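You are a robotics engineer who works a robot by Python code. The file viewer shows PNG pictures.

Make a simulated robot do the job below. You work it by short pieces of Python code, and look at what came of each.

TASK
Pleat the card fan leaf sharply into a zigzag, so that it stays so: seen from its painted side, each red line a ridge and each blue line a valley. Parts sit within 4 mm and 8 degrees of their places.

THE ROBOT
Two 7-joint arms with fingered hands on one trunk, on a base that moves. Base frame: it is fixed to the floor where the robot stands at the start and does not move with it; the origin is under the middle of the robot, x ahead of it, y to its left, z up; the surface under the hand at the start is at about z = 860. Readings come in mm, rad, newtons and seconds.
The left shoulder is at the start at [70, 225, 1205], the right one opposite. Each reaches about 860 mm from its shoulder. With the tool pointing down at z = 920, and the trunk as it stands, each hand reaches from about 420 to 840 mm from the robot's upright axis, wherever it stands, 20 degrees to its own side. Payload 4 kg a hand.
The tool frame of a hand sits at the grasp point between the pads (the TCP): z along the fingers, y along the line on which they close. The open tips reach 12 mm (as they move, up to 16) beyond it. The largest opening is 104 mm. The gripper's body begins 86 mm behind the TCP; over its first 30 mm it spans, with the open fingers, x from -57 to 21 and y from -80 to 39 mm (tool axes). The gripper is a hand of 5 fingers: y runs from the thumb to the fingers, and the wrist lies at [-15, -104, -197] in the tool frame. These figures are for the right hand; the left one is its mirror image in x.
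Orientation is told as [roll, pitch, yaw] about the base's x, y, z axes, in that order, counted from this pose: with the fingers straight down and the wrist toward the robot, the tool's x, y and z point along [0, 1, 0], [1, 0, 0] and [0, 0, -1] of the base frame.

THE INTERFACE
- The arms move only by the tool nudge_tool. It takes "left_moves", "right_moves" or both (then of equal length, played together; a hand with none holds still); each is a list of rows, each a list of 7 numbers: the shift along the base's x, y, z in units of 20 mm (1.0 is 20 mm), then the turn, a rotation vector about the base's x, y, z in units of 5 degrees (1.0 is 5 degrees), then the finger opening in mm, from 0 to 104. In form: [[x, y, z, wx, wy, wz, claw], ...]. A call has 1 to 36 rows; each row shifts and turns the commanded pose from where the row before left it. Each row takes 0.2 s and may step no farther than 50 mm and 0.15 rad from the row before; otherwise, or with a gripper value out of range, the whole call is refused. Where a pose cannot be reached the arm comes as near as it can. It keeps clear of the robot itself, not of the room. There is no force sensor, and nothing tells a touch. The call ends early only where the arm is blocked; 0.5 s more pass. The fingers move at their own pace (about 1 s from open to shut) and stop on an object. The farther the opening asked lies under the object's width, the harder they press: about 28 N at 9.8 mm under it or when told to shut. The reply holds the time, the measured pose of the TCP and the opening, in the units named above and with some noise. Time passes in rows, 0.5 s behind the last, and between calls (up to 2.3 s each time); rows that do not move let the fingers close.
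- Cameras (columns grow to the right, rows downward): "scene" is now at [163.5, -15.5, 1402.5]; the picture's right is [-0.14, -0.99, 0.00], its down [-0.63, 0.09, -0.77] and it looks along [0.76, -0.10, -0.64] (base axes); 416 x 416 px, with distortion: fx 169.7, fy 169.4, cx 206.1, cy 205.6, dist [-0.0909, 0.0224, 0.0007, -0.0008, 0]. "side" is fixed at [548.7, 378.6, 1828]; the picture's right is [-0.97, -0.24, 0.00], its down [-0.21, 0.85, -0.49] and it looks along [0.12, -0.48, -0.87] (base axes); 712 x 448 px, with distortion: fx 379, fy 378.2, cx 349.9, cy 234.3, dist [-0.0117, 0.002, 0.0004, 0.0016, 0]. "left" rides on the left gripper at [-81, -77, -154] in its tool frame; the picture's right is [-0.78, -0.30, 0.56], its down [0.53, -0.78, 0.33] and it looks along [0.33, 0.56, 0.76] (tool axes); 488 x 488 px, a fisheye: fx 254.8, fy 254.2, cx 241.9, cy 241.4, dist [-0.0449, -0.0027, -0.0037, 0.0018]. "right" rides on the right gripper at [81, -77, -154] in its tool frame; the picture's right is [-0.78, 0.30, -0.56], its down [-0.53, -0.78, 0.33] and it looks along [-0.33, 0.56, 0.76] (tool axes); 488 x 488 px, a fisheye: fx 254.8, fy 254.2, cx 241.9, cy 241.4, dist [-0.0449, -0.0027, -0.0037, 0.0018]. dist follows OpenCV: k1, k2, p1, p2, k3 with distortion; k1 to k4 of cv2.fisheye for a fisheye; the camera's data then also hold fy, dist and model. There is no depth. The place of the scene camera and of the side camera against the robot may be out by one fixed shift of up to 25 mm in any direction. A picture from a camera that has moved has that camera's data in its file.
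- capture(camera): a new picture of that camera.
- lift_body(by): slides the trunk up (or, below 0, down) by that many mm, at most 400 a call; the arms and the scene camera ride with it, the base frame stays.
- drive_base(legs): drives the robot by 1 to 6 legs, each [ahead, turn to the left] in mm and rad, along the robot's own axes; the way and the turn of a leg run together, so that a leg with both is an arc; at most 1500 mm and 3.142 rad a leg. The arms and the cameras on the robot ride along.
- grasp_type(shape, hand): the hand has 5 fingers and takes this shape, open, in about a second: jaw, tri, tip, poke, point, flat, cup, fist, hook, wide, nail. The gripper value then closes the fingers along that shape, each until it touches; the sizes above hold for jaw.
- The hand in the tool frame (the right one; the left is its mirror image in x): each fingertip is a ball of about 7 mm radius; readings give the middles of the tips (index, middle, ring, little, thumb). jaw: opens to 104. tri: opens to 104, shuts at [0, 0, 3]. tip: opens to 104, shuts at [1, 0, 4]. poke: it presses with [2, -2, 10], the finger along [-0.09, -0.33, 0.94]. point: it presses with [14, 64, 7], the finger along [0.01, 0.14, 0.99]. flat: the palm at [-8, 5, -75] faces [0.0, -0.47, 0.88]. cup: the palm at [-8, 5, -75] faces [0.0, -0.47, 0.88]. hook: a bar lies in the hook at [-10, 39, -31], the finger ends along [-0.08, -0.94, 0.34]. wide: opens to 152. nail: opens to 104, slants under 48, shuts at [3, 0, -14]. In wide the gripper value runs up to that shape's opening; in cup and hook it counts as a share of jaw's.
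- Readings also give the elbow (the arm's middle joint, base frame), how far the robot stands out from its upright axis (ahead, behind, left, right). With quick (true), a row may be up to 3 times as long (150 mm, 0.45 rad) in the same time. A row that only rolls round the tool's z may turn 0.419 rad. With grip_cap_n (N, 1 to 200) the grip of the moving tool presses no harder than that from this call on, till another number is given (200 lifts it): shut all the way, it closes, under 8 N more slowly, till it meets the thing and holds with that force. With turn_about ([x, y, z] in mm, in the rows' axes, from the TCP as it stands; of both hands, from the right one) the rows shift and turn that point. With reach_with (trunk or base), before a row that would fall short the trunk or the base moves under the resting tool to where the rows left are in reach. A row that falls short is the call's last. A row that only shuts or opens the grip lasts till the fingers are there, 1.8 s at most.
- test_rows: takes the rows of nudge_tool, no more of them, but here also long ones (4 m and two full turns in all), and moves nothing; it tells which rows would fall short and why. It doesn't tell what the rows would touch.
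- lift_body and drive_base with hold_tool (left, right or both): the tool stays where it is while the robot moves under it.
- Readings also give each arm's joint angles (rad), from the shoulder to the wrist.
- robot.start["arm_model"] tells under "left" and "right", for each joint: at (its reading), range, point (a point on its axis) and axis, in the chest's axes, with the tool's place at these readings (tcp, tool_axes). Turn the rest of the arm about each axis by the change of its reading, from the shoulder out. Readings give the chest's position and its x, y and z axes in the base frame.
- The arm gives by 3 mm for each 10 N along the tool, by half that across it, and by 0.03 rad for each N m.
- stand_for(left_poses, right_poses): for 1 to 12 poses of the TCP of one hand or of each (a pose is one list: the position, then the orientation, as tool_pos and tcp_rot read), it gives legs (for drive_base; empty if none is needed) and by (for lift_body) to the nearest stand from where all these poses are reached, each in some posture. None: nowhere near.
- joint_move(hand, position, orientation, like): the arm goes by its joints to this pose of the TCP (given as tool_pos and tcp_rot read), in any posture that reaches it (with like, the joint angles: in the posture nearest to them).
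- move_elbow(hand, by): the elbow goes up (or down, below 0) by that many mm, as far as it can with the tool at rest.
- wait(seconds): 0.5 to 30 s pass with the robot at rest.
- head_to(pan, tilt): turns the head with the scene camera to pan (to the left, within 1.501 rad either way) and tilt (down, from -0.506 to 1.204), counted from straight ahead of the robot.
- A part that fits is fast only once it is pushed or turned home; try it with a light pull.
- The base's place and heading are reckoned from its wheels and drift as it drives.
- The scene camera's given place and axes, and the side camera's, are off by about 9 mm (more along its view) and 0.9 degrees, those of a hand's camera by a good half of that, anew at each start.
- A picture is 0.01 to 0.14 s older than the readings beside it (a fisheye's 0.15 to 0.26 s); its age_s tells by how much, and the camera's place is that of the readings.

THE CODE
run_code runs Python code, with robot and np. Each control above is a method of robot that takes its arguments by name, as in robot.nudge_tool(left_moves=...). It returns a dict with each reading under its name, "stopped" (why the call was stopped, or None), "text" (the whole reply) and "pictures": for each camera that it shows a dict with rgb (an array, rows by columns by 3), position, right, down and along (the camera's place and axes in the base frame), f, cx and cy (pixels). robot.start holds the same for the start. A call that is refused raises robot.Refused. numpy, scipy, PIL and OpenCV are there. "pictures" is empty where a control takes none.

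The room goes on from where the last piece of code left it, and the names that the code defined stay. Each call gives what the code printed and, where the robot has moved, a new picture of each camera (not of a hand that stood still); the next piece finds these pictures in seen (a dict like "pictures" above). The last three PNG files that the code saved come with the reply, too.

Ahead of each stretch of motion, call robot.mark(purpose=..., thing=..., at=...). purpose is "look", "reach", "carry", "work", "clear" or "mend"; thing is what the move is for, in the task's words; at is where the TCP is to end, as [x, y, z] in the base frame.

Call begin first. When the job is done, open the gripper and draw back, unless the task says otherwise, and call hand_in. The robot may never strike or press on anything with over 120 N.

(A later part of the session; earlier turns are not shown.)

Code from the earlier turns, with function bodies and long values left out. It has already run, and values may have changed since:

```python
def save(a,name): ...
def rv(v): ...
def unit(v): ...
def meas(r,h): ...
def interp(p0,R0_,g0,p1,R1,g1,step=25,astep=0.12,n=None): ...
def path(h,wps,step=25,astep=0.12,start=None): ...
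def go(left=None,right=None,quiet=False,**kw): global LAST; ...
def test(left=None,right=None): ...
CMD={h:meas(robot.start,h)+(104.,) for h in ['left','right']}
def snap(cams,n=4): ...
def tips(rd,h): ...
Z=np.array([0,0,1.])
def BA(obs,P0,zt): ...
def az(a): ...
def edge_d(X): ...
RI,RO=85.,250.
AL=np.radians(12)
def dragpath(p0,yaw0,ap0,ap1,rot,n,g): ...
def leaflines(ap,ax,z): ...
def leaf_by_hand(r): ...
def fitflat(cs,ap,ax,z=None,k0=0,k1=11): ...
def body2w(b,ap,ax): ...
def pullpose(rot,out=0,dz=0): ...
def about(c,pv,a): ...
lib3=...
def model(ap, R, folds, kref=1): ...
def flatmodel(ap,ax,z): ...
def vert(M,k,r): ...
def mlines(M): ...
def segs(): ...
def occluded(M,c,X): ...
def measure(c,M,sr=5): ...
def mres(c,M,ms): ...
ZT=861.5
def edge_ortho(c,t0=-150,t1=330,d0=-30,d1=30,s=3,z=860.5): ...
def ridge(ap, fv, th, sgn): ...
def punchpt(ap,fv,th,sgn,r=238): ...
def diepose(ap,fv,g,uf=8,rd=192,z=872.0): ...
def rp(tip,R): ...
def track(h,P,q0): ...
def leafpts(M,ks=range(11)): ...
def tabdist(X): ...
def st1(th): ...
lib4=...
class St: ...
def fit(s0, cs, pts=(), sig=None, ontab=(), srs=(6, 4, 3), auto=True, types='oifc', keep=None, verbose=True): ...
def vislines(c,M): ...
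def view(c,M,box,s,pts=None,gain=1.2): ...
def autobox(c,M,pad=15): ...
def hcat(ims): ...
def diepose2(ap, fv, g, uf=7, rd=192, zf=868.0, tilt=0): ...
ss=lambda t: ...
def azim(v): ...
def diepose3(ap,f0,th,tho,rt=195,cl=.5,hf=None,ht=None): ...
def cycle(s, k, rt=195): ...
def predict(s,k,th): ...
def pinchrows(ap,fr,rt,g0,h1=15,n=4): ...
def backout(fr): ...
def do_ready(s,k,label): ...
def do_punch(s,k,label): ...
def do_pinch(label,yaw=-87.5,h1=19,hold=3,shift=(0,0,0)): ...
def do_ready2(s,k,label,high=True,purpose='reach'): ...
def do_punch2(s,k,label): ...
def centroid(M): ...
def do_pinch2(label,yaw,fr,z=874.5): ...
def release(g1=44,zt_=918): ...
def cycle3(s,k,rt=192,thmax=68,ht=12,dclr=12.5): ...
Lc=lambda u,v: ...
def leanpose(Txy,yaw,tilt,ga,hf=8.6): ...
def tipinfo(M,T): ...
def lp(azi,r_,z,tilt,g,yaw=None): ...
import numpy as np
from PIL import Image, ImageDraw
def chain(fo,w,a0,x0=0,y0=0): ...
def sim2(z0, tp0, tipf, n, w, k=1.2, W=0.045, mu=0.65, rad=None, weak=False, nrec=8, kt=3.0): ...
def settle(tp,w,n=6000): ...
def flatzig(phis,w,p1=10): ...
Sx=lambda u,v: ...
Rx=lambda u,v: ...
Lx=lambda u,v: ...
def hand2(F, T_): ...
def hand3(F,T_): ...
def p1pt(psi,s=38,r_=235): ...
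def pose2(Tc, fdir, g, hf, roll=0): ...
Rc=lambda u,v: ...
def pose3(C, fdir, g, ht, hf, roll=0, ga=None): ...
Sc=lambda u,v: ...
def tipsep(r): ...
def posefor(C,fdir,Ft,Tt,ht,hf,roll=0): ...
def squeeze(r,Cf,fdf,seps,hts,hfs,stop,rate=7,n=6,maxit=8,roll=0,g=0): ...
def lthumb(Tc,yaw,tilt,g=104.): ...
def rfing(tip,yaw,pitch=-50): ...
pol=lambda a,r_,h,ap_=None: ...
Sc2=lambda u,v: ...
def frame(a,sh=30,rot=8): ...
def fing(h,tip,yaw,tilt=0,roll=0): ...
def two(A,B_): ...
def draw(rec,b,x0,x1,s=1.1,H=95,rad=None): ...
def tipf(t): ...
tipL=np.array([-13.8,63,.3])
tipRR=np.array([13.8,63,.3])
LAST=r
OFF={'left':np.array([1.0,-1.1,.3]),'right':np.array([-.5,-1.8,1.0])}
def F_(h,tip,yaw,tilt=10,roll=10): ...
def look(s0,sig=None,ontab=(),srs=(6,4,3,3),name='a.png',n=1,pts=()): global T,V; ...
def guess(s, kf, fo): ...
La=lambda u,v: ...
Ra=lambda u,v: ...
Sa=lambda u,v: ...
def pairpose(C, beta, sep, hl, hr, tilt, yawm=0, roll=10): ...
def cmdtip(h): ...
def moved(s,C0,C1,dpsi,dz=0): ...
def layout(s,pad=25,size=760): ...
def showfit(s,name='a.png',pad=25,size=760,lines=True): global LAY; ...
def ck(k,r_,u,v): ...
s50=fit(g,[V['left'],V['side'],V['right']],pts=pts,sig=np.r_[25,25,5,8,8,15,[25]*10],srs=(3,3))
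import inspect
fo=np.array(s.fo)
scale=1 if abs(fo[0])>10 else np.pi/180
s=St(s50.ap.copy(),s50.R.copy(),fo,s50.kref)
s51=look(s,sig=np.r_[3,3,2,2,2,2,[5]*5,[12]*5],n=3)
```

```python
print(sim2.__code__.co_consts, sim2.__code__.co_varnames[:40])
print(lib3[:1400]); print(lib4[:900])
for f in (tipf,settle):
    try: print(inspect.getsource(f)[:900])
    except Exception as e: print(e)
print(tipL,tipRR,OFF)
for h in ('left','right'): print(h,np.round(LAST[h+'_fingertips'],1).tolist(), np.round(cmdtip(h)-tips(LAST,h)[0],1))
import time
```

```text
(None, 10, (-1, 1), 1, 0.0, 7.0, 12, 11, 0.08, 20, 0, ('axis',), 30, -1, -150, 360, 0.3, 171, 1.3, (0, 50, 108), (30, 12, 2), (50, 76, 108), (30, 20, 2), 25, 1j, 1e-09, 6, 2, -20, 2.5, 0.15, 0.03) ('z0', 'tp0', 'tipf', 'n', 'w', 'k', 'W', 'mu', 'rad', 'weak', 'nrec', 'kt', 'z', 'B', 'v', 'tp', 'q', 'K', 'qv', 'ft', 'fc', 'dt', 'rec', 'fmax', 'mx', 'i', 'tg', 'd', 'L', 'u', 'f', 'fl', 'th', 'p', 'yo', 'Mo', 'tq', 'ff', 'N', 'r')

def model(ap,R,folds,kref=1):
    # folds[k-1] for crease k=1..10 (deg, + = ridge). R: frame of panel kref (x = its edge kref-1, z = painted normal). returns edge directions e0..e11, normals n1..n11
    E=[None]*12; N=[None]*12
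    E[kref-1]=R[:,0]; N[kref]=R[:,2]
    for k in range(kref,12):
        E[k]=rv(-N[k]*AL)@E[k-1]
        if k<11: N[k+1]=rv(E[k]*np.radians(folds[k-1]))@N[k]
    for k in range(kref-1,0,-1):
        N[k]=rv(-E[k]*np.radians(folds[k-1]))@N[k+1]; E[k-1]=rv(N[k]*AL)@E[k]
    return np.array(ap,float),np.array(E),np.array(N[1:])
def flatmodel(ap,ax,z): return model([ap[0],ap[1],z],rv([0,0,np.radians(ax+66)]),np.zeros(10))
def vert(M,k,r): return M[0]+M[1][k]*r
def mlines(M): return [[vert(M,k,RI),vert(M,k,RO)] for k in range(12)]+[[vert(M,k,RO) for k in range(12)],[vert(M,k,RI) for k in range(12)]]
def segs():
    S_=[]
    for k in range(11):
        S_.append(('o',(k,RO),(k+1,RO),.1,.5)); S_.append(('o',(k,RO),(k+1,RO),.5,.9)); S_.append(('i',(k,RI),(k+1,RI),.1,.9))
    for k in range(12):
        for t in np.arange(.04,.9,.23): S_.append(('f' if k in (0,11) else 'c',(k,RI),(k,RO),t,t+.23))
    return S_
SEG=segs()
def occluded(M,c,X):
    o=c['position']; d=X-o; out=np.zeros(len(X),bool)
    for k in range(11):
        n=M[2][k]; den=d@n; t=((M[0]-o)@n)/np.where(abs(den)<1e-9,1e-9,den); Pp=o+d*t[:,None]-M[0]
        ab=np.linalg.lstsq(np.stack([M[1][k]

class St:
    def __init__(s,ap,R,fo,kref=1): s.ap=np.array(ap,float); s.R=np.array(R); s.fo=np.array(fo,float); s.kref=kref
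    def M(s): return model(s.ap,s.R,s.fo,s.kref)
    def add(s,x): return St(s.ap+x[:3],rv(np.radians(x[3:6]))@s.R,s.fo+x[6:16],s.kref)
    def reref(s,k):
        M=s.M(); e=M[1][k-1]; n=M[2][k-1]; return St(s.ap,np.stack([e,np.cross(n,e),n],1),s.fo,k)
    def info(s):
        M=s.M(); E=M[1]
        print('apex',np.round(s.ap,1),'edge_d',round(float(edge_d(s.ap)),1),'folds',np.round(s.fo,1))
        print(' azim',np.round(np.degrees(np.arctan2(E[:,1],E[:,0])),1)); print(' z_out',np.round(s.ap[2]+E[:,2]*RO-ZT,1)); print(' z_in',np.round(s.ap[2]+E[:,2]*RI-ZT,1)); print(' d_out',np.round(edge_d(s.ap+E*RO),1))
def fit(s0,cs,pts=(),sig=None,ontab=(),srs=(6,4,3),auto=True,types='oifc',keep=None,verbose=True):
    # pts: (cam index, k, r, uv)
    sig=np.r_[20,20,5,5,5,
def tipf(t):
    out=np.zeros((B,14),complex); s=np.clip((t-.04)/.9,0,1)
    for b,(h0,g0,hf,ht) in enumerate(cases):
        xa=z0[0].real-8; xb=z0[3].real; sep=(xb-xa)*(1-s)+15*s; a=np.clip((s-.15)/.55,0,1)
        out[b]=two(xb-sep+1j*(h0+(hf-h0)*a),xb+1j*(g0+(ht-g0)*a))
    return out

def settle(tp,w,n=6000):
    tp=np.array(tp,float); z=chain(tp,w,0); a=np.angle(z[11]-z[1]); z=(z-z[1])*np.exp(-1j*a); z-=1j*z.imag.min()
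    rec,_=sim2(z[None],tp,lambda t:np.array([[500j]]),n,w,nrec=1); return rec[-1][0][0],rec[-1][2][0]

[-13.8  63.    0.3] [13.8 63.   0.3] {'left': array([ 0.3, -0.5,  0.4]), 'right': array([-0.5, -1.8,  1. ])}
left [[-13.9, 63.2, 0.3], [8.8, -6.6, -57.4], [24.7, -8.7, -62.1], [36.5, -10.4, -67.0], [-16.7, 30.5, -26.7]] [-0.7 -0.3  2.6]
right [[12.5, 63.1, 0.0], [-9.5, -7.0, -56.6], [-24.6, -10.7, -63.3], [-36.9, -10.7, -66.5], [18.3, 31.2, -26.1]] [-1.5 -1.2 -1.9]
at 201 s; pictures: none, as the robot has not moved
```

```python
SIM3='''
def rod(a,ang):
    K=np.array([[0,-a[2],a[1]],[a[2],0,-a[0]],[-a[1],a[0],0]]); return np.eye(3)+np.sin(ang)*K+(1-np.cos(ang))*K@K
def crs(a,b): return np.stack([a[...,1]*b[...,2]-a[...,2]*b[...,1],a[...,2]*b[...,0]-a[...,0]*b[...,2],a[...,0]*b[...,1]-a[...,1]*b[...,0]],-1)
CA,SA=np.cos(AL),np.sin(AL)
def fk3(R,th):
    # R: frame of panel 6 (x = edge 5); th in rad
    E=np.zeros((12,3)); N=np.zeros((11,3)); c=np.cos(th); s=np.sin(th)
    def cr(a,b): return np.array([a[1]*b[2]-a[2]*b[1],a[2]*b[0]-a[0]*b[2],a[0]*b[1]-a[1]*b[0]])
    E[5]=R[:,0]; N[5]=R[:,2]
    for k in range(6,12):
        E[k]=CA*E[k-1]-SA*cr(N[k-1],E[k-1])
        if k<11: N[k]=c[k-1]*N[k-1]+s[k-1]*cr(E[k],N[k-1])
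    for k in range(5,0,-1):
        N[k-1]=c[k-1]*N[k]-s[k-1]*cr(E[k],N[k]); E[k-1]=CA*E[k]+SA*cr(N[k-1],E[k])
    return E,N
SGN=np.zeros((11,10))
for j in range(11):
    for k in range(1,11):
        if k>=6 and j>=k: SGN[j,k-1]=1
        if k<=5 and j<k: SGN[j,k-1]=-1
VK=np.r_[np.arange(12),np.arange(12)]; VR=np.r_[[RI]*12,[RO]*12]; VJ=np.minimum(VK,10)
SG=np.array([-1,1]*5,float)
FS=np.array([0,7,14,21,30,40,48.]); FX=np.array([0,1,2,3,4.5,6,7.]); FR=np.array([7,7,7.3,7.8,7.5,8,9.])
def jac(E,X,J):
    # X: points rel. apex (n,3) on panels J -> (n,3,16)
    n=len(X); out=np.zeros((n,3,16)); out[:,:,:3]=np.eye(3)
    ax=np.vstack([np.eye(3),E[1:11]]); C=crs(ax[None],X[:,None]); C[:,3:]*=SGN[J][:,:,None]
    out[:,:,3:]=C.transpose(0,2,1); return out
def closest(E,N,P):
    # P (m,3) rel. apex -> closest points on the 11 panels (m,11,3)
    U=E[:-1]+E[1:]; U/=np.linalg.norm(U,axis=1)[:,None]; W=E[1:]-E[:-1]; W/=np.linalg.norm(W,axis=1)[:,None]
    u=P@U.T; w=P@W.T; ch,sh=np.cos(AL/2),np.sin(AL/2); out=np.abs(w)*ch>u*sh
    r=np.clip(u*ch+np.abs(w)*sh,RI,RO); u2=np.where(out,r*ch,np.clip(u,RI*ch,RO*ch)); w2=np.where(out,np.sign(w)*r*sh,np.clip(w,-u2*sh/ch,u2*sh/ch))
    return u2[...,None]*U+w2[...,None]*W
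class Sim:
    def __init__(s,st,tipsL,k=1.2,W=.045,muf=.8,mut=.5,yo=lambda p:np.maximum(30-.3*p,3),p=None):
        st=st.reref(6); s.a=st.ap-Z*ZT; s.R=st.R.copy(); s.th=np.radians(st.fo); s.p=np.abs(st.fo) if p is None else np.array(p,float)
        s.k,s.W,s.muf,s.mut,s.yo=k,W,muf,mut,yo; s.T=np.array([t[0] for t in tipsL])-Z*ZT; s.rec=[]; s.F=np.zeros((2,3))
        E,N=fk3(s.R,s.th); s.a[2]-=(s.a[2]+E[VK,2]*VR).min()
    def st(s): return St(s.a+Z*ZT,s.R,np.degrees(s.th),6)
    def geo(s,a,R,th,T,off):
        E,N=fk3(R,th); Xv=E[VK]*VR[:,None]; gv=a[2]+Xv[:,2]
        P=(T[:,None]+off).reshape(-1,3); Q=closest(E,N,P-a); D=(P-a)[:,None]-Q; d=np.linalg.norm(D,axis=2); gs=d-(np.tile(FR,2)+.4)[:,None]
        return E,N,Xv,gv,Q,D/np.maximum(d,1e-6)[...,None],gs
    def crease(s,th):
        x=np.degrees(th)*SG-s.p; yc=30+.3*s.p; yo=s.yo(s.p); xe=np.clip(x,-yo,yc); ex=x-xe; lim=np.maximum(np.degrees(th)*SG-171,0)
        r=np.pi/180; return s.k*r*(xe**2/2+xe*ex+.23*ex**2/2+60*lim**2/2).sum(), s.k*(xe+.23*ex+60*lim)*SG, s.k/r*(np.where(ex==0,1,.23)+60*(lim>0)), ex
    def step(s,tipsL,outer=2):
        Tc=np.array([t[0] for t in tipsL])-Z*ZT; off=np.array([t[1] for t in tipsL]); KT=np.array([5,5,3.3]); KC=30.; eps=.004
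        a0,R0,th0,T0=s.a.copy(),s.R.copy(),s.th.copy(),s.T.copy()
        def unpack(x):
            n=np.linalg.norm(x[3:6]); return a0+x[:3],(rod(x[3:6]/n,n) if n>1e-12 else np.eye(3))@R0,th0+x[6:16],T0+x[16:].reshape(2,3)
        def cons(G,tol=0.):
            E,N,Xv,gv,Q,Dn,gs=G; iv=np.where(gv<tol)[0]; m,j=np.where(gs<tol)
            J=np.zeros((len(iv)+len(m),3,22)); J[:,:,:16]=jac(E,np.vstack([Xv[iv],Q[m,j]]),np.r_[VJ[iv],j].astype(int))
            for i,mm in enumerate(m): h=mm//7; J[len(iv)+i,:,16+3*h:19+3*h]=-np.eye(3)
            n=np.vstack([np.tile(Z,(len(iv),1)),-Dn[m,j]]); return J,n,np.r_[gv[iv],gs[m,j]],np.r_[[s.mut]*len(iv),[s.muf]*len(m)]
        x=np.zeros(22); G=s.geo(a0,R0,th0,T0,getattr(s,'off',off)); s.off=off
        for o in range(outer):
            J,n,g,mu=cons(G); Jt=J-n[:,:,None]*np.einsum('ci,cij->cj',n,J)[:,None]; fN=-g*KC*mu
            def en(x):
                a,R,th,T=unpack(x); G=s.geo(a,R,th,T,off); u=Jt@x; un=np.sqrt((u*u).sum(1)+eps**2)
                cz=a[2]+91*(G[0][:-1,2]+G[0][1:,2])
                return s.crease(th)[0]+s.W*cz.sum()+KC/2*((np.minimum(G[3],0)**2).sum()+(np.minimum(G[6],0)**2).sum())+(fN*un).sum()+(KT*(T-Tc)**2).sum()/2+(VIS*x*x).sum()/2,G,u,un
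            VIS=np.r_[[.002]*3,[40]*3,[3]*10,[.001]*6]
            e,G,u,un=en(x)
            for it in range(40):
                a,R,th,T=unpack(x); E=G[0]; J,n,g,_=cons(G,.05); Jn=np.einsum('ci,cij->cj',n,J); act=np.minimum(g,0)
                gr=KC*Jn.T@act+VIS*x; H=KC*(Jn.T*np.where(g<0,1,.02))@Jn+np.diag(VIS)
                _,tq,kk,_=s.crease(th); gr[6:16]+=tq; H[range(6,16),range(6,16)]+=kk
                gr[:16]+=s.W*jac(E,91*(E[:-1]+E[1:]),np.arange(11))[:,2].sum(0)
                gr[16:]+=(KT*(T-Tc)).ravel(); H[range(16,22),range(16,22)]+=np.tile(KT,2)
                if len(fN):
                    wf=fN/un; gr+=np.einsum('c,ci,cij->j',wf,u,Jt); Ju=np.einsum('ci,cij->cj',u/un[:,None],Jt)
                    H+=np.einsum('c,cij,cik->jk',wf,Jt,Jt)-.8*(Ju.T*wf)@Ju
                dx=-np.linalg.solve(H,gr); sz=max(np.abs(dx[:3]).max(),np.abs(dx[3:6]).max()*200,np.abs(dx[6:16]).max()*50,np.abs(dx[16:]).max()); al=min(1,2/sz)
                for ls in range(9):
                    e2,G2,u2,un2=en(x+al*dx)
                    if e2<e: break
                    al*=.4
                else: break
                x=x+al*dx; de=e-e2; e,G,u,un=e2,G2,u2,un2
                if de<2e-5: break
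        s.a,s.R,s.th,s.T=unpack(x); s.p=np.clip(s.p+s.crease(s.th)[3]/1.3,0,108.5); s.F=KT*(Tc-s.T)
    def run(s,keys,step=1.0,rec=True):
        # keys: list of (left tip, right tip) as (pos, sphere offsets)
        for kf in keys:
            k0=getattr(s,'last',None) or [(s.T[i]+Z*ZT,kf[i][1]) for i in range(2)]
            n=max(1,int(np.ceil(max(np.linalg.norm(kf[i][0]-k0[i][0]) for i in range(2))/step)))
            for t in np.arange(1,n+1)/n: s.step([(k0[i][0]*(1-t)+kf[i][0]*t,k0[i][1]*(1-t)+kf[i][1]*t) for i in range(2)])
            s.last=kf
            if rec: s.rec.append((s.a.copy(),s.R.copy(),s.th.copy(),s.T.copy(),s.off.copy(),s.F.copy(),s.p.copy()))
def fsph(tip,face,tilt):
    # face: azimuth toward which the finger's pad looks; the finger leans back from it
    f=az(face); t=np.radians(tilt); up=Z*np.cos(t)-f*np.sin(t); bk=-f*np.cos(t)-Z*np.sin(t)
    return (np.array(tip,float),FS[:,None]*up+FX[:,None]*bk)
def draw3(S,idx=None,r=157,a0=222,a1=92,sc=1.25,H=110,cols=4,name=None):
    ims=[]
    for i,(a,R,th,T,off,F,p) in enumerate(S.rec):
        if idx is not None and i not in idx: continue
        E,N=fk3(R,th); im=Image.new('RGB',(int(np.radians(a0-a1)*r*sc),int(H*sc)),'white'); D=ImageDraw.Draw(im)
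        P=lambda X:(np.radians(a0-azim(X-a)%360)*r*sc,(H-5-X[2])*sc)
        D.line([(0,(H-5)*sc),(2000,(H-5)*sc)],fill=(150,100,50))
        for h in range(2):
            for o,rr in zip(off[h],FR): c=P(T[h]+o); D.ellipse([c[0]-rr*sc,c[1]-rr*sc,c[0]+rr*sc,c[1]+rr*sc],outline=['red','blue'][h])
        D.line([P(a+e*r) for e in E],fill='black',width=2)
        D.text((2,0),'%d: '%i+' '.join('%d'%abs(x) for x in np.degrees(th)),fill='black'); D.text((2,10),'set '+' '.join('%d'%x for x in p),fill='green')
        D.text((2,20),'F %.0f/%.0f %.0f/%.0f ap %d %d %d rT %d %d'%(np.hypot(*F[0,:2]),F[0,2],np.hypot(*F[1,:2]),F[1,2],*a,*np.linalg.norm(T-a,axis=1)),fill='red'); D.rectangle([0,0,im.size[0]-1,im.size[1]-1],outline='gray'); ims.append(np.array(im))
    while len(ims)%cols: ims.append(ims[0]*0+255)
    out=np.vstack([np.hstack(ims[i:i+cols]) for i in range(0,len(ims),cols)])
    if name: save(out,name)
    return out
'''
exec(SIM3)
s6=s51.reref(6); E,N=fk3(s6.R,np.radians(s6.fo)); print(abs(E-s51.M()[1]).max(),abs(N-s51.M()[2]).max(),AL,RI,RO)
ap=np.r_[s51.ap[:2],ZT]
def smooth(x): x=np.clip(x,0,1); return x*x*(3-2*x)
def tiph(span,npan,r):
    # height at which a tip rides in a valley when npan panels span the angle 'span'
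    c=np.clip(span/npan/12.,0,1); return np.degrees(np.arccos(c))
t0=time.time()
r_=157; aL,aR=164.2,200.8
def keys24(hend=15.5,n=20,press=1.5):
    K=[]; 
    K.append((fsph(pol(aL,r_,20),aL+90,10),fsph(pol(aR,r_,25),aR-90,10)))
    K.append((fsph(pol(aL,r_,8.5-press),aL+90,10),fsph(pol(aR,r_,11),aR-90,10)))
    for u in np.arange(1,n+1)/n:
        span=(aR-aL)*(1-u)+np.degrees(9/r_)*u; ph=tiph(span,4,r_)
        hl=np.interp(ph,[40,58,75,86],[8.5-press,11,14,hend]); hr=np.interp(ph,[40,58,75,86],[11,11,14,hend]); tl=np.interp(ph,[60,82],[10,1])
        K.append((fsph(pol(aL,r_,hl),aL+90,tl),fsph(pol(aL+span,r_,hr),aL+span-90,tl)))
    return K
K=keys24(); S=Sim(s51,K[0]); S.run(K); print(time.time()-t0); draw3(S,idx=[0,1,3,5,7,9,11,13,15,17,19,21],name='a.png');
```

```text
1.5543122344752192e-15 3.774758283725532e-15 0.20943951023931956 85.0 250.0
3.680006742477417
at 201 s; pictures: a.png
```

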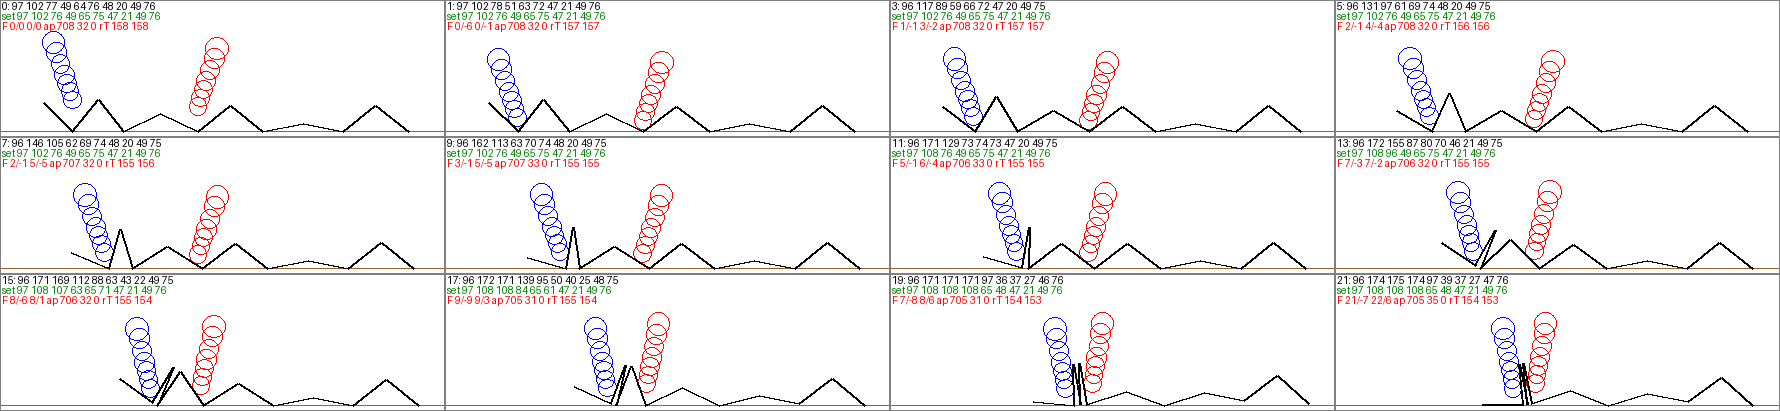

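```python
import os; print(os.cpu_count())
def sqkeys(apx,aL,aR,r,knots,fL=0.,n=24,e=(0,0,0,0)):
    # knots rows: gap between tip centres (mm of arc; first row replaced), hl, hr, tiltL, tiltR ; fL: share of the closing done by the left tip
    kn=np.array(knots,float); g0=np.radians(aR-aL)*r; kn[0,0]=g0; K=[]
    def key(g,hl,hr,tl,tr):
        d=np.degrees((g0-g)/r); l=aL+d*fL; rr=aR-d*(1-fL)
        return (fsph(pol(l,r+e[2],hl+e[0],apx),l+90,tl),fsph(pol(rr,r+e[3],hr+e[1],apx),rr-90,tr))
    K.append(key(g0,kn[0,1]+8,kn[0,2]+8,*kn[0,3:]))
    for row in kn: K.append(key(*row))
    return K
def relkeys(K,opens):
    # opens rows: (shift of each tip backwards, hl, hr, tilt)
    (pl,ol),(pr,orr)=K[-1]; t=pr-pl; t[2]=0; t/=np.linalg.norm(t); a=azim(t); out=[]
    for dl,dr,hl,hr,tl in opens:
        out.append((fsph(np.r_[(pl-t*dl)[:2],ZT+hl],a,tl),fsph(np.r_[(pr+t*dr)[:2],ZT+hr],a+180,tl)))
    return out
t0=time.time()
kn=[(0,7,11,10,10),(75,7,11,10,10),(55,7,12,10,10),(42,8,14,10,10),(34,12,18,9,9),(28,22,26,7,7),(22,34,36,5,5),(16,44,44,3,3),(9,48,48,1,1)]
K=sqkeys(ap,164.2,200.8,157,kn); K+=relkeys(K,[(6,6,44,44,3),(12,12,34,34,6),(22,22,20,20,10),(32,32,18,18,10),(34,34,45,45,10)])
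S=Sim(s51,K[0],muf=.8); S.run(K); print(time.time()-t0); draw3(S,idx=range(2,15),name='a.png'); S.st().info()
```

```text
2
6.276794195175171
apex [701.5  32.5 861.5] edge_d 227.8 folds [ -97.   109.2 -111.2  107.5  -68.5   53.   -45.6   21.8  -49.6   75.7]
 azim [-170.4  180.   173.9  166.2  160.2  152.1  140.8  130.8  119.1  107.3   97.8   88.4]
 z_out [31.2 -0.  45.1  5.1 50.3 11.8 29.4 -0.  10.1 -0.  32.3 -0. ]
 z_in [10.6 -0.  15.3  1.7 17.1  4.  10.  -0.   3.4 -0.  11.  -0. ]
 d_out [-20.1 -20.  -11.1  -4.9  10.3  24.5  57.9  90.8 136.4 185.8 226.8 267.9]
at 201 s; pictures: a.png
```

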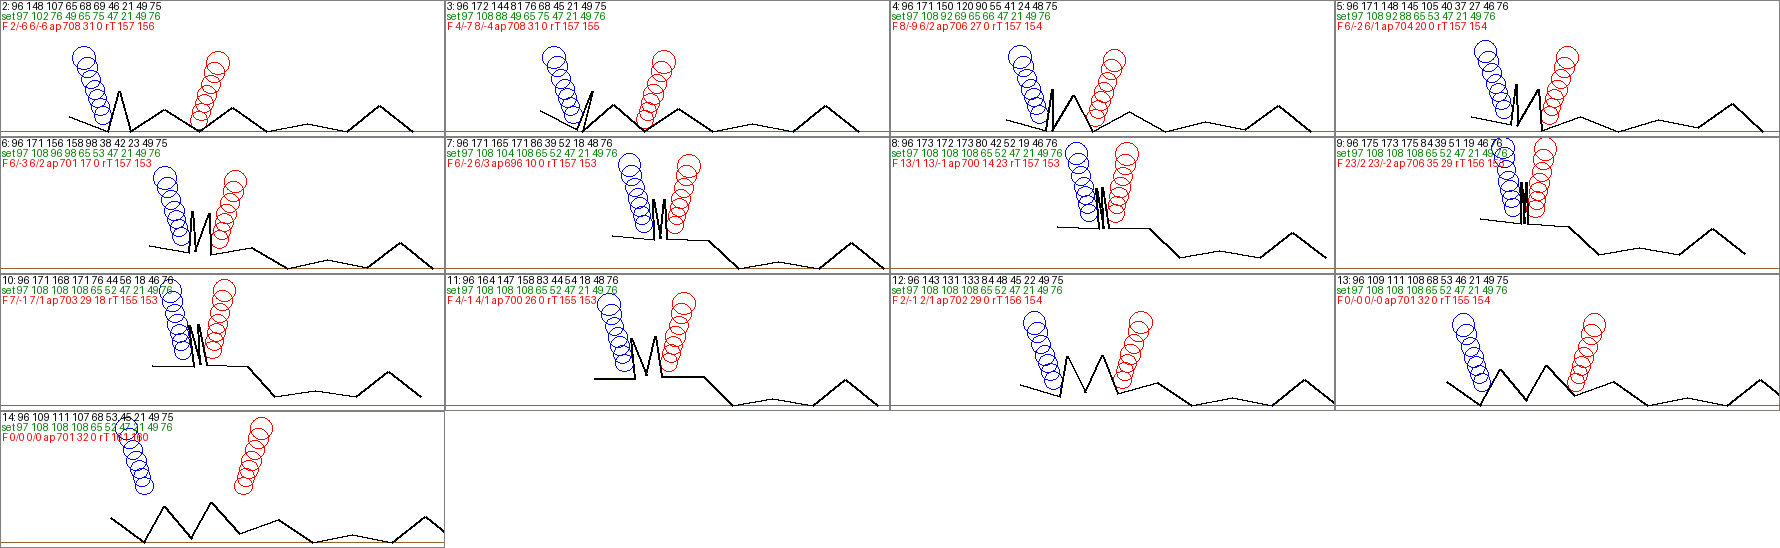

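```python
for h in ('left','right'): print(h,np.round(CMD[h][1]@np.array([.01*(1 if h=='right' else -1),.14,.99]),2), azim(CMD[h][1][:,1]))
def fsph(tip,face,lean):
    # lean: the finger's own lean toward the stack (0 = upright, = tilt 8)
    f=az(face); t=np.radians(lean); up=Z*np.cos(t)+f*np.sin(t)
    return (np.array(tip,float),FS[:,None]*up)
def mkstate(p,a1=205.,apx=(710,30)):
    st=St([apx[0],apx[1],ZT+30],np.eye(3),np.array(p)*SG,6); E=st.M()[1]
    pts=E[1::2]; n=np.linalg.svd(pts)[2][-1]; n*=np.sign(n[2]); ax=np.cross(n,Z); R=rv(ax/max(np.linalg.norm(ax),1e-9)*np.arccos(n[2]))
    e=R@E[1]; R=rv([0,0,np.radians(a1-azim(e))])@R; st=St(st.ap,R,st.fo,6)
    far=[(np.array([0,0,2000.]),np.zeros((7,3)))]*2; S=Sim(st,far,p=p)
    for i in range(25): S.step(far,1)
    return S.st()
def gather(st,r,kL,kR,p=None,muf=.8,mut=.5,dl=0,h0=11,n=14,gend=16,fL=.5,step=1.5):
    apx=np.r_[st.ap[:2],ZT]; E=st.M()[1]; aL=azim(E[kL])%360; aR=azim(E[kR])%360; npan=kL-kR; w=2*r*np.sin(AL/2); K=[]
    g0=np.radians(aR-aL)*r; 
    for g in np.r_[g0,np.linspace(g0,npan*w*.08,n),gend-14]:
        ph=np.degrees(np.arccos(np.clip(g/npan/w,0.05,1))); d=np.degrees((g0-g)/r); hh=h0+(12 if not K else 0)+np.interp(ph,[50,85],[0,2])
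        off=np.degrees((7.4/np.sin(np.radians(ph))-hh/np.tan(np.radians(ph)))/r) if K else 0; ln=90-ph+dl*np.interp(ph,[70,85],[1,0]) if g>npan*w*.07 else 2
        l=aL+d*fL-off; rr=aR-d*(1-fL)+off
        K.append((fsph(pol(l,r,hh,apx),l+90,ln),fsph(pol(rr,r,hh,apx),rr-90,ln)))
    S=Sim(st,K[0],muf=muf,mut=mut,p=p); S.run(K,step); return S
t0=time.time(); ims=[]
for p in ([100]*10,[97,100,75,75,75,75,75,75,75,75]):
    st=mkstate(p); S=gather(st,190,11,1,p=p,gend=34); ims.append(draw3(S,idx=[1,3,5,7,9,11,13,15],r=190,a0=220,a1=105,sc=1.2,H=100)); print(time.time()-t0)
save(np.vstack(ims),'a.png')
```

```text
left [ 0.16  0.02 -0.99] -94.90000000000002
right [ 0.17 -0.   -0.99] 100.3
4.3882834911346436
9.743719100952148
at 201 s; pictures: a.png
```

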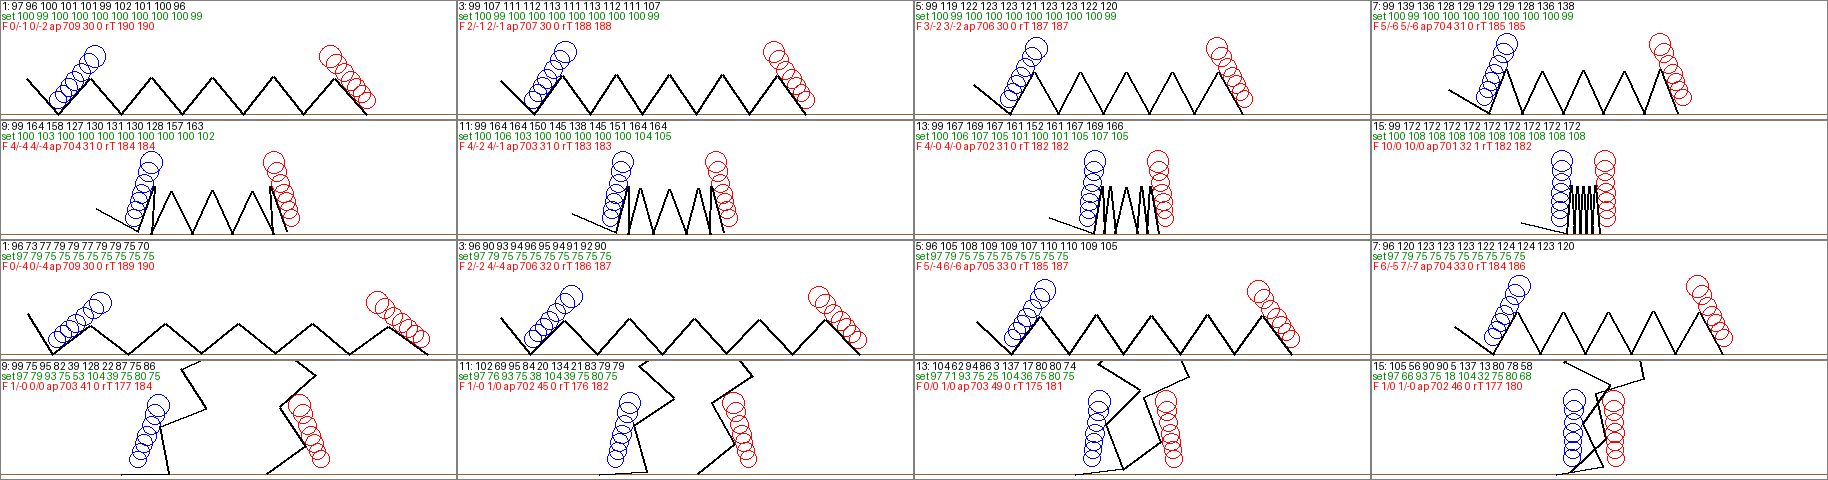

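```python
def summ(S): 
    up=max((a[2]+fk3(R,th)[0][1::2,2]*200).max() for a,R,th,*_ in S.rec)
    return 'set '+' '.join('%d'%x for x in S.p)+' up %.0f Fmax %.0f'%(up,max(np.linalg.norm(r_[5],axis=1).max() for r_ in S.rec[:-1]))
t0=time.time(); ims=[]
p=[97,100,75,75,75,75,75,75,75,75]; st75=mkstate(p)
for r_,dl in ((190,6),(190,12),(190,20),(150,12),(225,12)):
    S=gather(st75,r_,11,1,p=p,gend=34*r_/190,dl=dl,step=2); print(r_,dl,summ(S),round(time.time()-t0)); ims.append(draw3(S,idx=[5,7,9,11,13],cols=5,r=r_,a0=215,a1=110,sc=1.05*190/r_,H=95*r_/190))
H_=min(i.shape[1] for i in ims); save(np.vstack([i[:,:H_] for i in ims]),'a.png')
```

```text
190 6 set 97 17 75 35 3 108 44 23 75 33 up 86 Fmax 6 8
190 12 set 97 37 75 81 108 108 67 40 75 32 up 51 Fmax 8 14
190 20 set 56 35 78 0 15 108 21 31 75 31 up 85 Fmax 77 21
150 12 set 97 38 75 108 108 84 108 108 75 40 up 38 Fmax 13 25
225 12 set 97 32 67 28 32 108 24 26 73 31 up 81 Fmax 10 31
at 201 s; pictures: a.png
```

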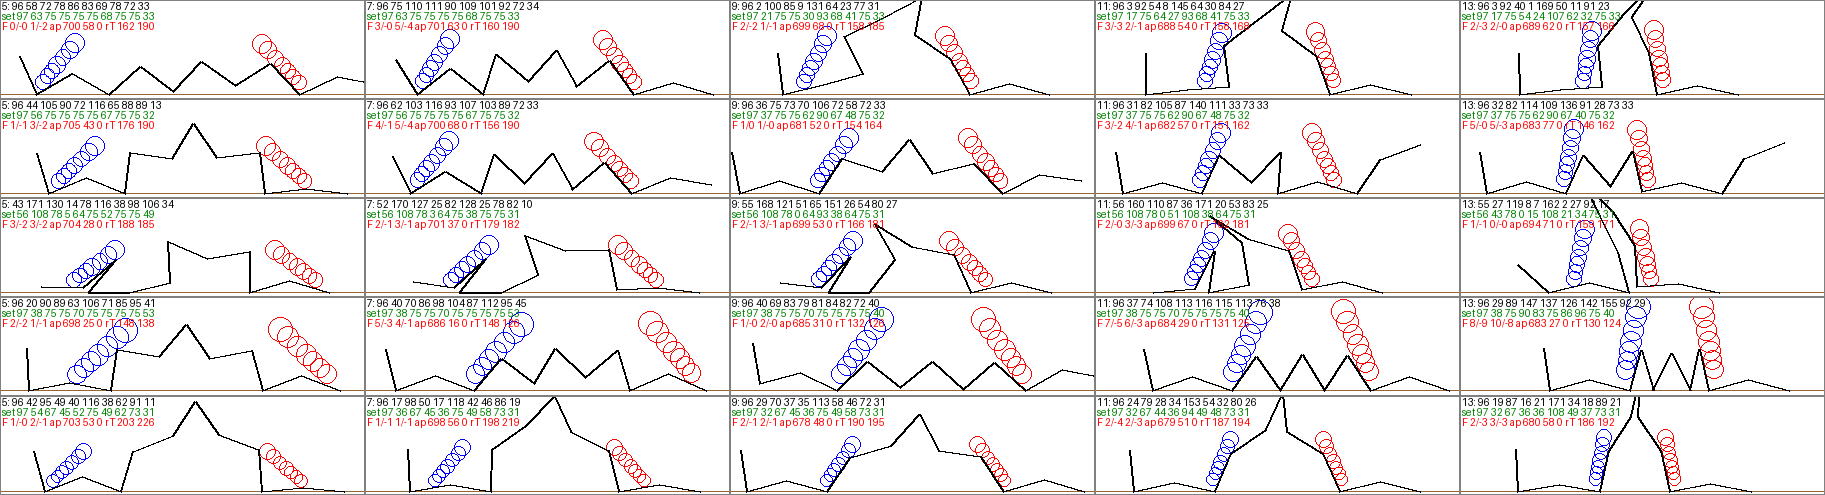

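```python
SIM3b=SIM3.replace("""        P=(T[:,None]+off).reshape(-1,3); Q=closest(E,N,P-a); D=(P-a)[:,None]-Q; d=np.linalg.norm(D,axis=2); gs=d-(np.tile(FR,2)+.4)[:,None]
""","""        U=off[:,-1]/np.maximum(np.linalg.norm(off[:,-1],axis=1),1e-9)[:,None]; Et=E[0:11:2]; b=U@Et.T; w0=T-a
        sp=np.clip((b*(w0@Et.T)-(w0*U).sum(1)[:,None])/np.maximum(1-b*b,1e-6),0,70); sp=np.c_[np.zeros(2),sp]
        P=(T[:,None]+sp[...,None]*U[:,None]).reshape(-1,3); Q=closest(E,N,P-a); D=(P-a)[:,None]-Q; d=np.linalg.norm(D,axis=2); gs=d-(np.interp(sp.ravel(),FS,FRS)+.4)[:,None]+MASK
""").replace("def jac(","FRS=np.array([7,7,7.2,7.4,7.6,8,8.6])\nMASK=np.full((7,11),1e3); MASK[0]=0\nfor i in range(6): MASK[i+1,max(2*i-1,0):2*i+1]=0\nMASK=np.vstack([MASK,MASK])\ndef jac(")
exec(SIM3b)
def rest(st,kfix,afix,fo):
    # the leaf with folds fo, resting on the table on its two outermost supporting lines; line kfix keeps azimuth afix
    s=St(st.ap,st.reref(6).R,fo,6); E=s.M()[1]; best=None; G=E[:-1]+E[1:]; G=G.sum(0)
    for i in range(12):
        for j in range(i+1,12):
            n=np.cross(E[j],E[i]); n/=np.linalg.norm(n)
            if (E@n).min()<-1e-9: continue
            ab=np.linalg.lstsq(np.stack([E[i],E[j]],1),G,rcond=None)[0]; sc=ab.min()/ab.sum()
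            if best is None or sc>best[0]: best=(sc,n)
    n=best[1]; ax=np.cross(n,Z); R=rv(ax/max(np.linalg.norm(ax),1e-9)*np.arccos(np.clip(n[2],-1,1))); R=rv([0,0,np.radians(afix-azim(R@E[kfix]))])@R
    return St(np.r_[st.ap[:2],ZT],R@s.R,fo,6)
def wall(s,k,side,r,st_=9.,pen=0.,dlean=0.):
    # finger on the panel that rises from line k; side 'left': the panel P_k, 'right': the panel P_k+1
    a,E,N=s.M(); j=k-1 if side=='left' else k; k2=k-1 if side=='left' else k+1
    up=E[k2]-E[k]*(E[k2]@E[k]); up/=np.linalg.norm(up); t=np.radians(dlean-1.)
    return (a+E[k]*r+up*st_+N[j]*(7.4-pen),FS[:,None]*(up*np.cos(t)-N[j]*np.sin(t)))
def wkeys(st,kR,kL,r,kfix,n=10,pen=lambda u:0.5+5.5*(u>1),stip=9,dlean=0,fo_out=None,tent=1.,drot=0.):
    E=st.M()[1]; a0=azim(E[kfix]); K=[]; f0=np.abs(st.fo); ids=np.arange(kR,kL-1)
    for u in np.r_[np.linspace(0,1,n+1),1.01]:
        f=f0.copy(); f[ids]=f0[ids]+(171-f0[ids])*min(u,1)
        if fo_out is not None:
            for k,v in fo_out.items(): f[k-1]+=v*min(u,1)
        s=rest(st,kfix,a0+drot*min(u,1),f*SG); K.append((wall(s,kL,'left',r,stip,pen(u),dlean),wall(s,kR,'right',r,stip,pen(u),dlean)))
    K.insert(0,tuple((p+Z*10,o) for p,o in K[0])); return K
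t0=time.time(); ims=[]
for kR,kL in ((1,7),(1,5)):
    K=wkeys(s51,kR,kL,190,11); S=Sim(s51,K[0],muf=.8); S.run(K,1.5); print(summ(S),round(time.time()-t0)); ims.append(draw3(S,idx=[1,3,5,6,7,8,10,12],r=190,a0=215,a1=98,sc=1.15,H=120))
save(np.vstack(ims),'a.png')
```

```text
set 90 99 76 49 65 75 47 21 49 76 up 2 Fmax 6 4
set 88 99 76 49 65 75 47 21 49 76 up 3 Fmax 6 7
at 201 s; pictures: a.png
```

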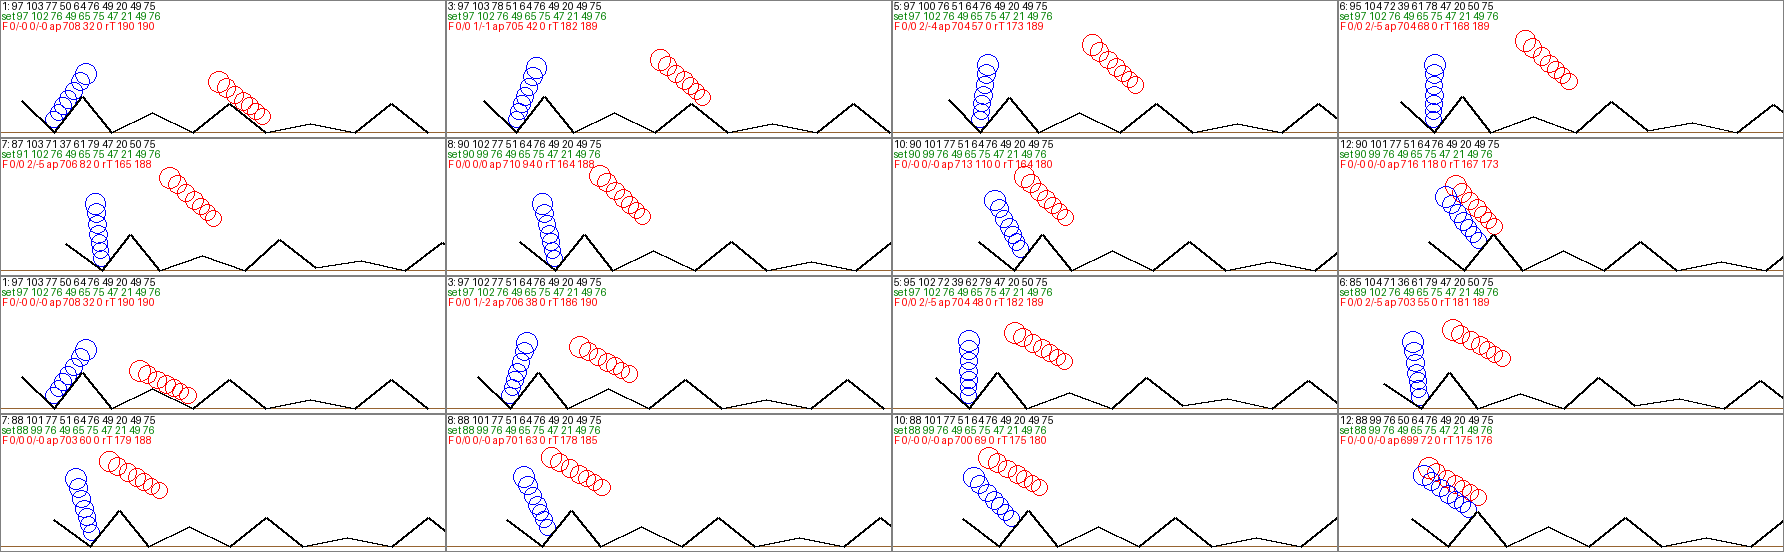

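```python
def single(st,k,r,pen=5,up=2.,fL=.5,gend=45,lean=0,n=8,hend=9):
    apx=np.r_[st.ap[:2],ZT]; E=st.M()[1]; aL=azim(E[k+1])%360+np.degrees(up/r); aR=azim(E[k-1])%360-np.degrees(up/r); g0=np.radians(aR-aL)*r; K=[]
    key=lambda g,h:(fsph(pol(aL+np.degrees((g0-g)/r)*fL,r,h,apx),aL+np.degrees((g0-g)/r)*fL+90,lean),fsph(pol(aR-np.degrees((g0-g)/r)*(1-fL),r,h,apx),aR-np.degrees((g0-g)/r)*(1-fL)-90,lean))
    K=[key(g0,14),key(g0,8-pen)]
    for u in np.arange(1,n+1)/n: K.append(key(g0+(gend-g0)*u,np.interp(u,[.25,.6,1],[8-pen,7,hend])))
    return K
t0=time.time(); ims=[]
for muf,mut in ((.65,.4),(.8,.6),(1.,.5),(1.,.8)):
  for r_,pen in ((230,4),(230,8)):
    K=single(s51,8,r_,pen,gend=62); S=Sim(s51,K[0],muf=muf,mut=mut); S.run(K,1.); print(muf,mut,r_,pen,summ(S),round(time.time()-t0)); ims.append(draw3(S,idx=[1,2,3,4,6,9],cols=6,r=r_,a0=170,a1=98,sc=1.05,H=85))
save(np.vstack(ims),'a.png')
```

```text
0.65 0.4 230 4 set 97 102 76 49 65 75 47 21 49 76 up 5 Fmax 16 1
0.65 0.4 230 8 set 97 102 76 49 65 60 47 48 49 56 up 4 Fmax 29 3
0.8 0.6 230 4 set 97 102 76 49 65 75 47 21 49 76 up 2 Fmax 18 4
0.8 0.6 230 8 set 97 102 76 49 65 59 47 47 49 56 up 4 Fmax 29 5
1.0 0.5 230 4 set 97 102 76 49 65 60 47 47 49 56 up 4 Fmax 18 7
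1.0 0.5 230 8 set 97 102 76 49 65 59 47 48 49 56 up 4 Fmax 29 8
1.0 0.8 230 4 set 97 102 76 49 64 57 47 46 49 55 up 4 Fmax 20 9
1.0 0.8 230 8 set 97 102 76 49 64 57 47 46 49 55 up 4 Fmax 29 10
at 201 s; pictures: a.png
```

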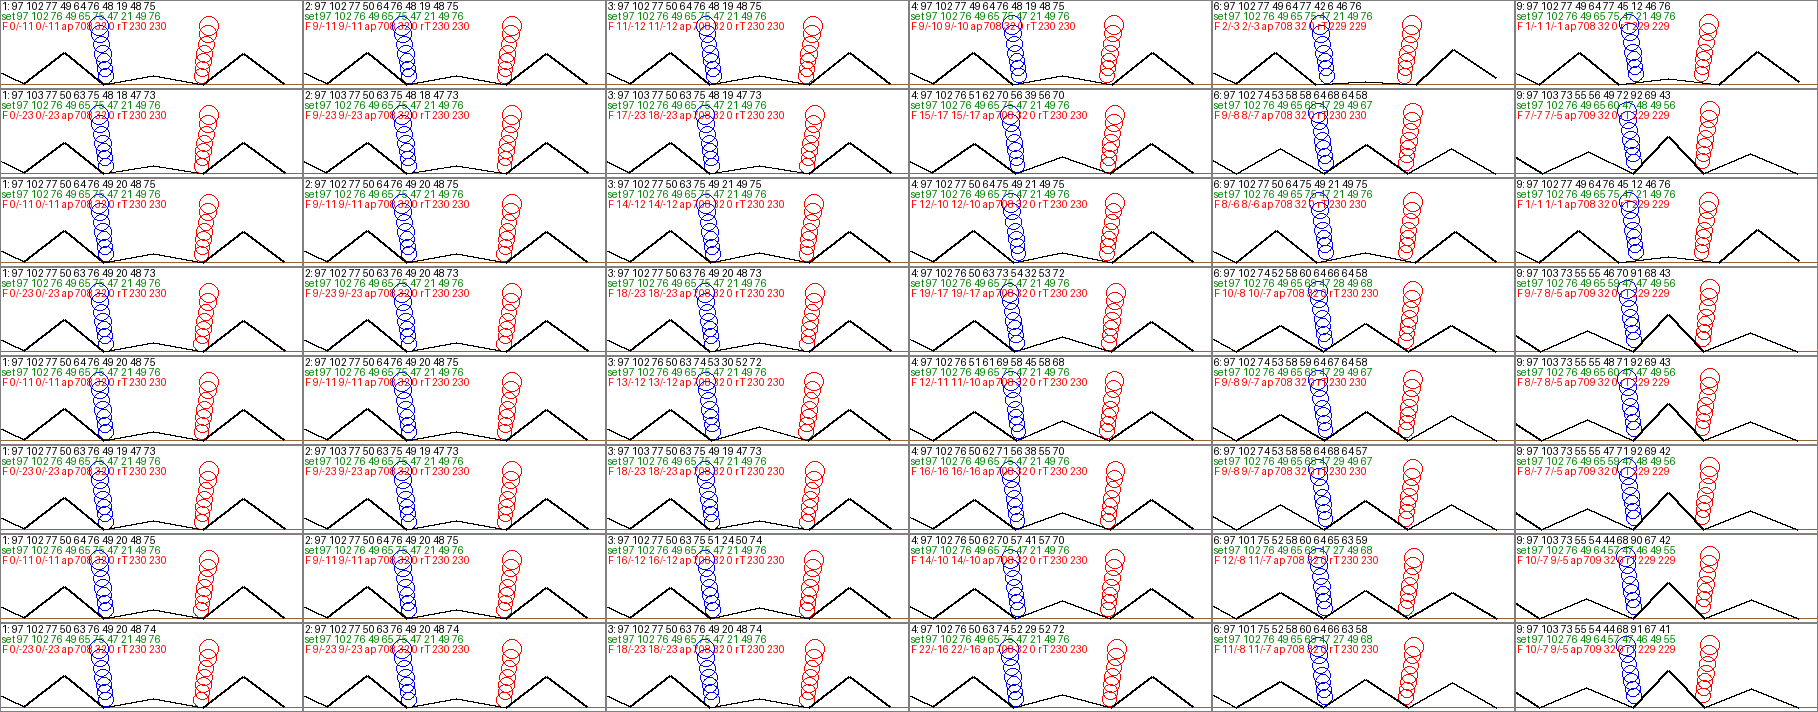

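```python
def slopes(st):
    a,E,N=st.M(); return np.degrees(np.arccos(np.abs(N[:,2])))
def wall(s,k,side,r,st_=9.,pen=0.,dlean=0.,maxlean=38.):
    a,E,N=s.M(); j=k-1 if side=='left' else k; k2=k-1 if side=='left' else k+1
    up=E[k2]-E[k]*(E[k2]@E[k]); up/=np.linalg.norm(up); sl=np.arctan2(up[2],-N[j]@np.r_[unit(np.r_[up[:2],0])]*0+np.sign(N[j][2])*np.hypot(*up[:2]))
    t=np.radians(dlean-1.); t=min(t,sl-np.radians(90-maxlean))
    return (a+E[k]*r+up*st_+N[j]*(7.4-pen),FS[:,None]*(up*np.cos(t)-N[j]*np.sin(t)))
def ideal(st,kR,kL,lam,kfix,afix,liftR=57,liftL=57,el=.25):
    f0=np.abs(st.fo); f=f0.copy(); rid=list(range(kR+1,kL,2)); lo=min(f0[k-1] for k in rid)/2; d={}
    for k in rid:
        p0=f0[k-1]/2; d[k]=min(85.5,max(lam,p0+el*(lam-lo)))-p0; f[k-1]=2*(p0+d[k])
    u=np.clip((lam-60)/25.5,0,1)
    for k in range(kR+2,kL,2): f[k-1]=(f0[k-1]+d[k-1]+d[k+1])*(1-u)+u*(f[k-2]+f[k])/2
    if kR>1: f[kR-1]+=np.clip(liftR-f0[kR]/2,0,d[kR+1])
    if kL<11: f[kL-1]+=np.clip(liftL-f0[kL-2]/2,0,d[kL-1])
    return rest(st,kfix,afix,f*SG)
def wkeys(st,kR,kL,r,kfix,liftR=57,liftL=57,dlean=0,maxlean=38,penend=6,drot=0.,press=1.2,lams=None,hold=None):
    E=st.M()[1]; a0=azim(E[kfix]); K=[]; f0=np.abs(st.fo); lo=min(f0[k-1] for k in range(kR+1,kL,2))/2; ID=[]
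    if lams is None: lams=np.r_[np.linspace(lo,55,max(2,int((55-lo)/9)+2))[:-1],55,60,65,70,75,80,85.5]
    for i,lam in enumerate(np.r_[lams,85.5]):
        s=ideal(st,kR,kL,lam,kfix,a0+drot*(lam-lo)/(85.5-lo),liftR,liftL); ID.append(s); kk=[]
        for k,side in ((kL,'left'),(kR,'right')):
            fv=abs(s.fo[k-1]) if k<11 else slopes(s)[10]
            s_=max(7.6*np.tan(np.radians(fv/2)),np.interp(lam,[30,60],[5,10])); pen=penend if i==len(lams) else np.interp(lam-lo,[0,10],[.2,.8])
            p,o=wall(s,k,side,r,s_,pen,dlean,maxlean); kk.append((p-Z*press*np.interp(lam,[45,58],[1,0]),o))
        K.append(tuple(kk))
    K.insert(0,tuple((p+Z*10,o) for p,o in K[0])); return K,ID
def err(K,eL,eR): return [((l[0]+eL,l[1]),(r_[0]+eR,r_[1])) for l,r_ in K]
t0=time.time(); ims=[]
for kR,kL,lR,lL,kf in ((1,5,57,57,11),(1,5,57,70,11),(3,7,57,57,1)):
    K,ID=wkeys(s51,kR,kL,190,kf,lR,lL); S=Sim(s51,K[0],muf=.8); S.run(K,1.); print(summ(S),round(time.time()-t0)); ims.append(draw3(S,idx=[1,3,5,6,7,8,10,12],r=190,a0=215,a1=98,sc=1.15,H=120))
save(np.vstack(ims),'a.png')
```

```text
set 83 105 76 49 65 73 47 21 49 76 up 5 Fmax 11 5
set 90 108 108 108 65 56 47 21 49 76 up 5 Fmax 11 11
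set 97 90 76 49 69 83 47 21 49 76 up 9 Fmax 10 15
at 201 s; pictures: a.png
```

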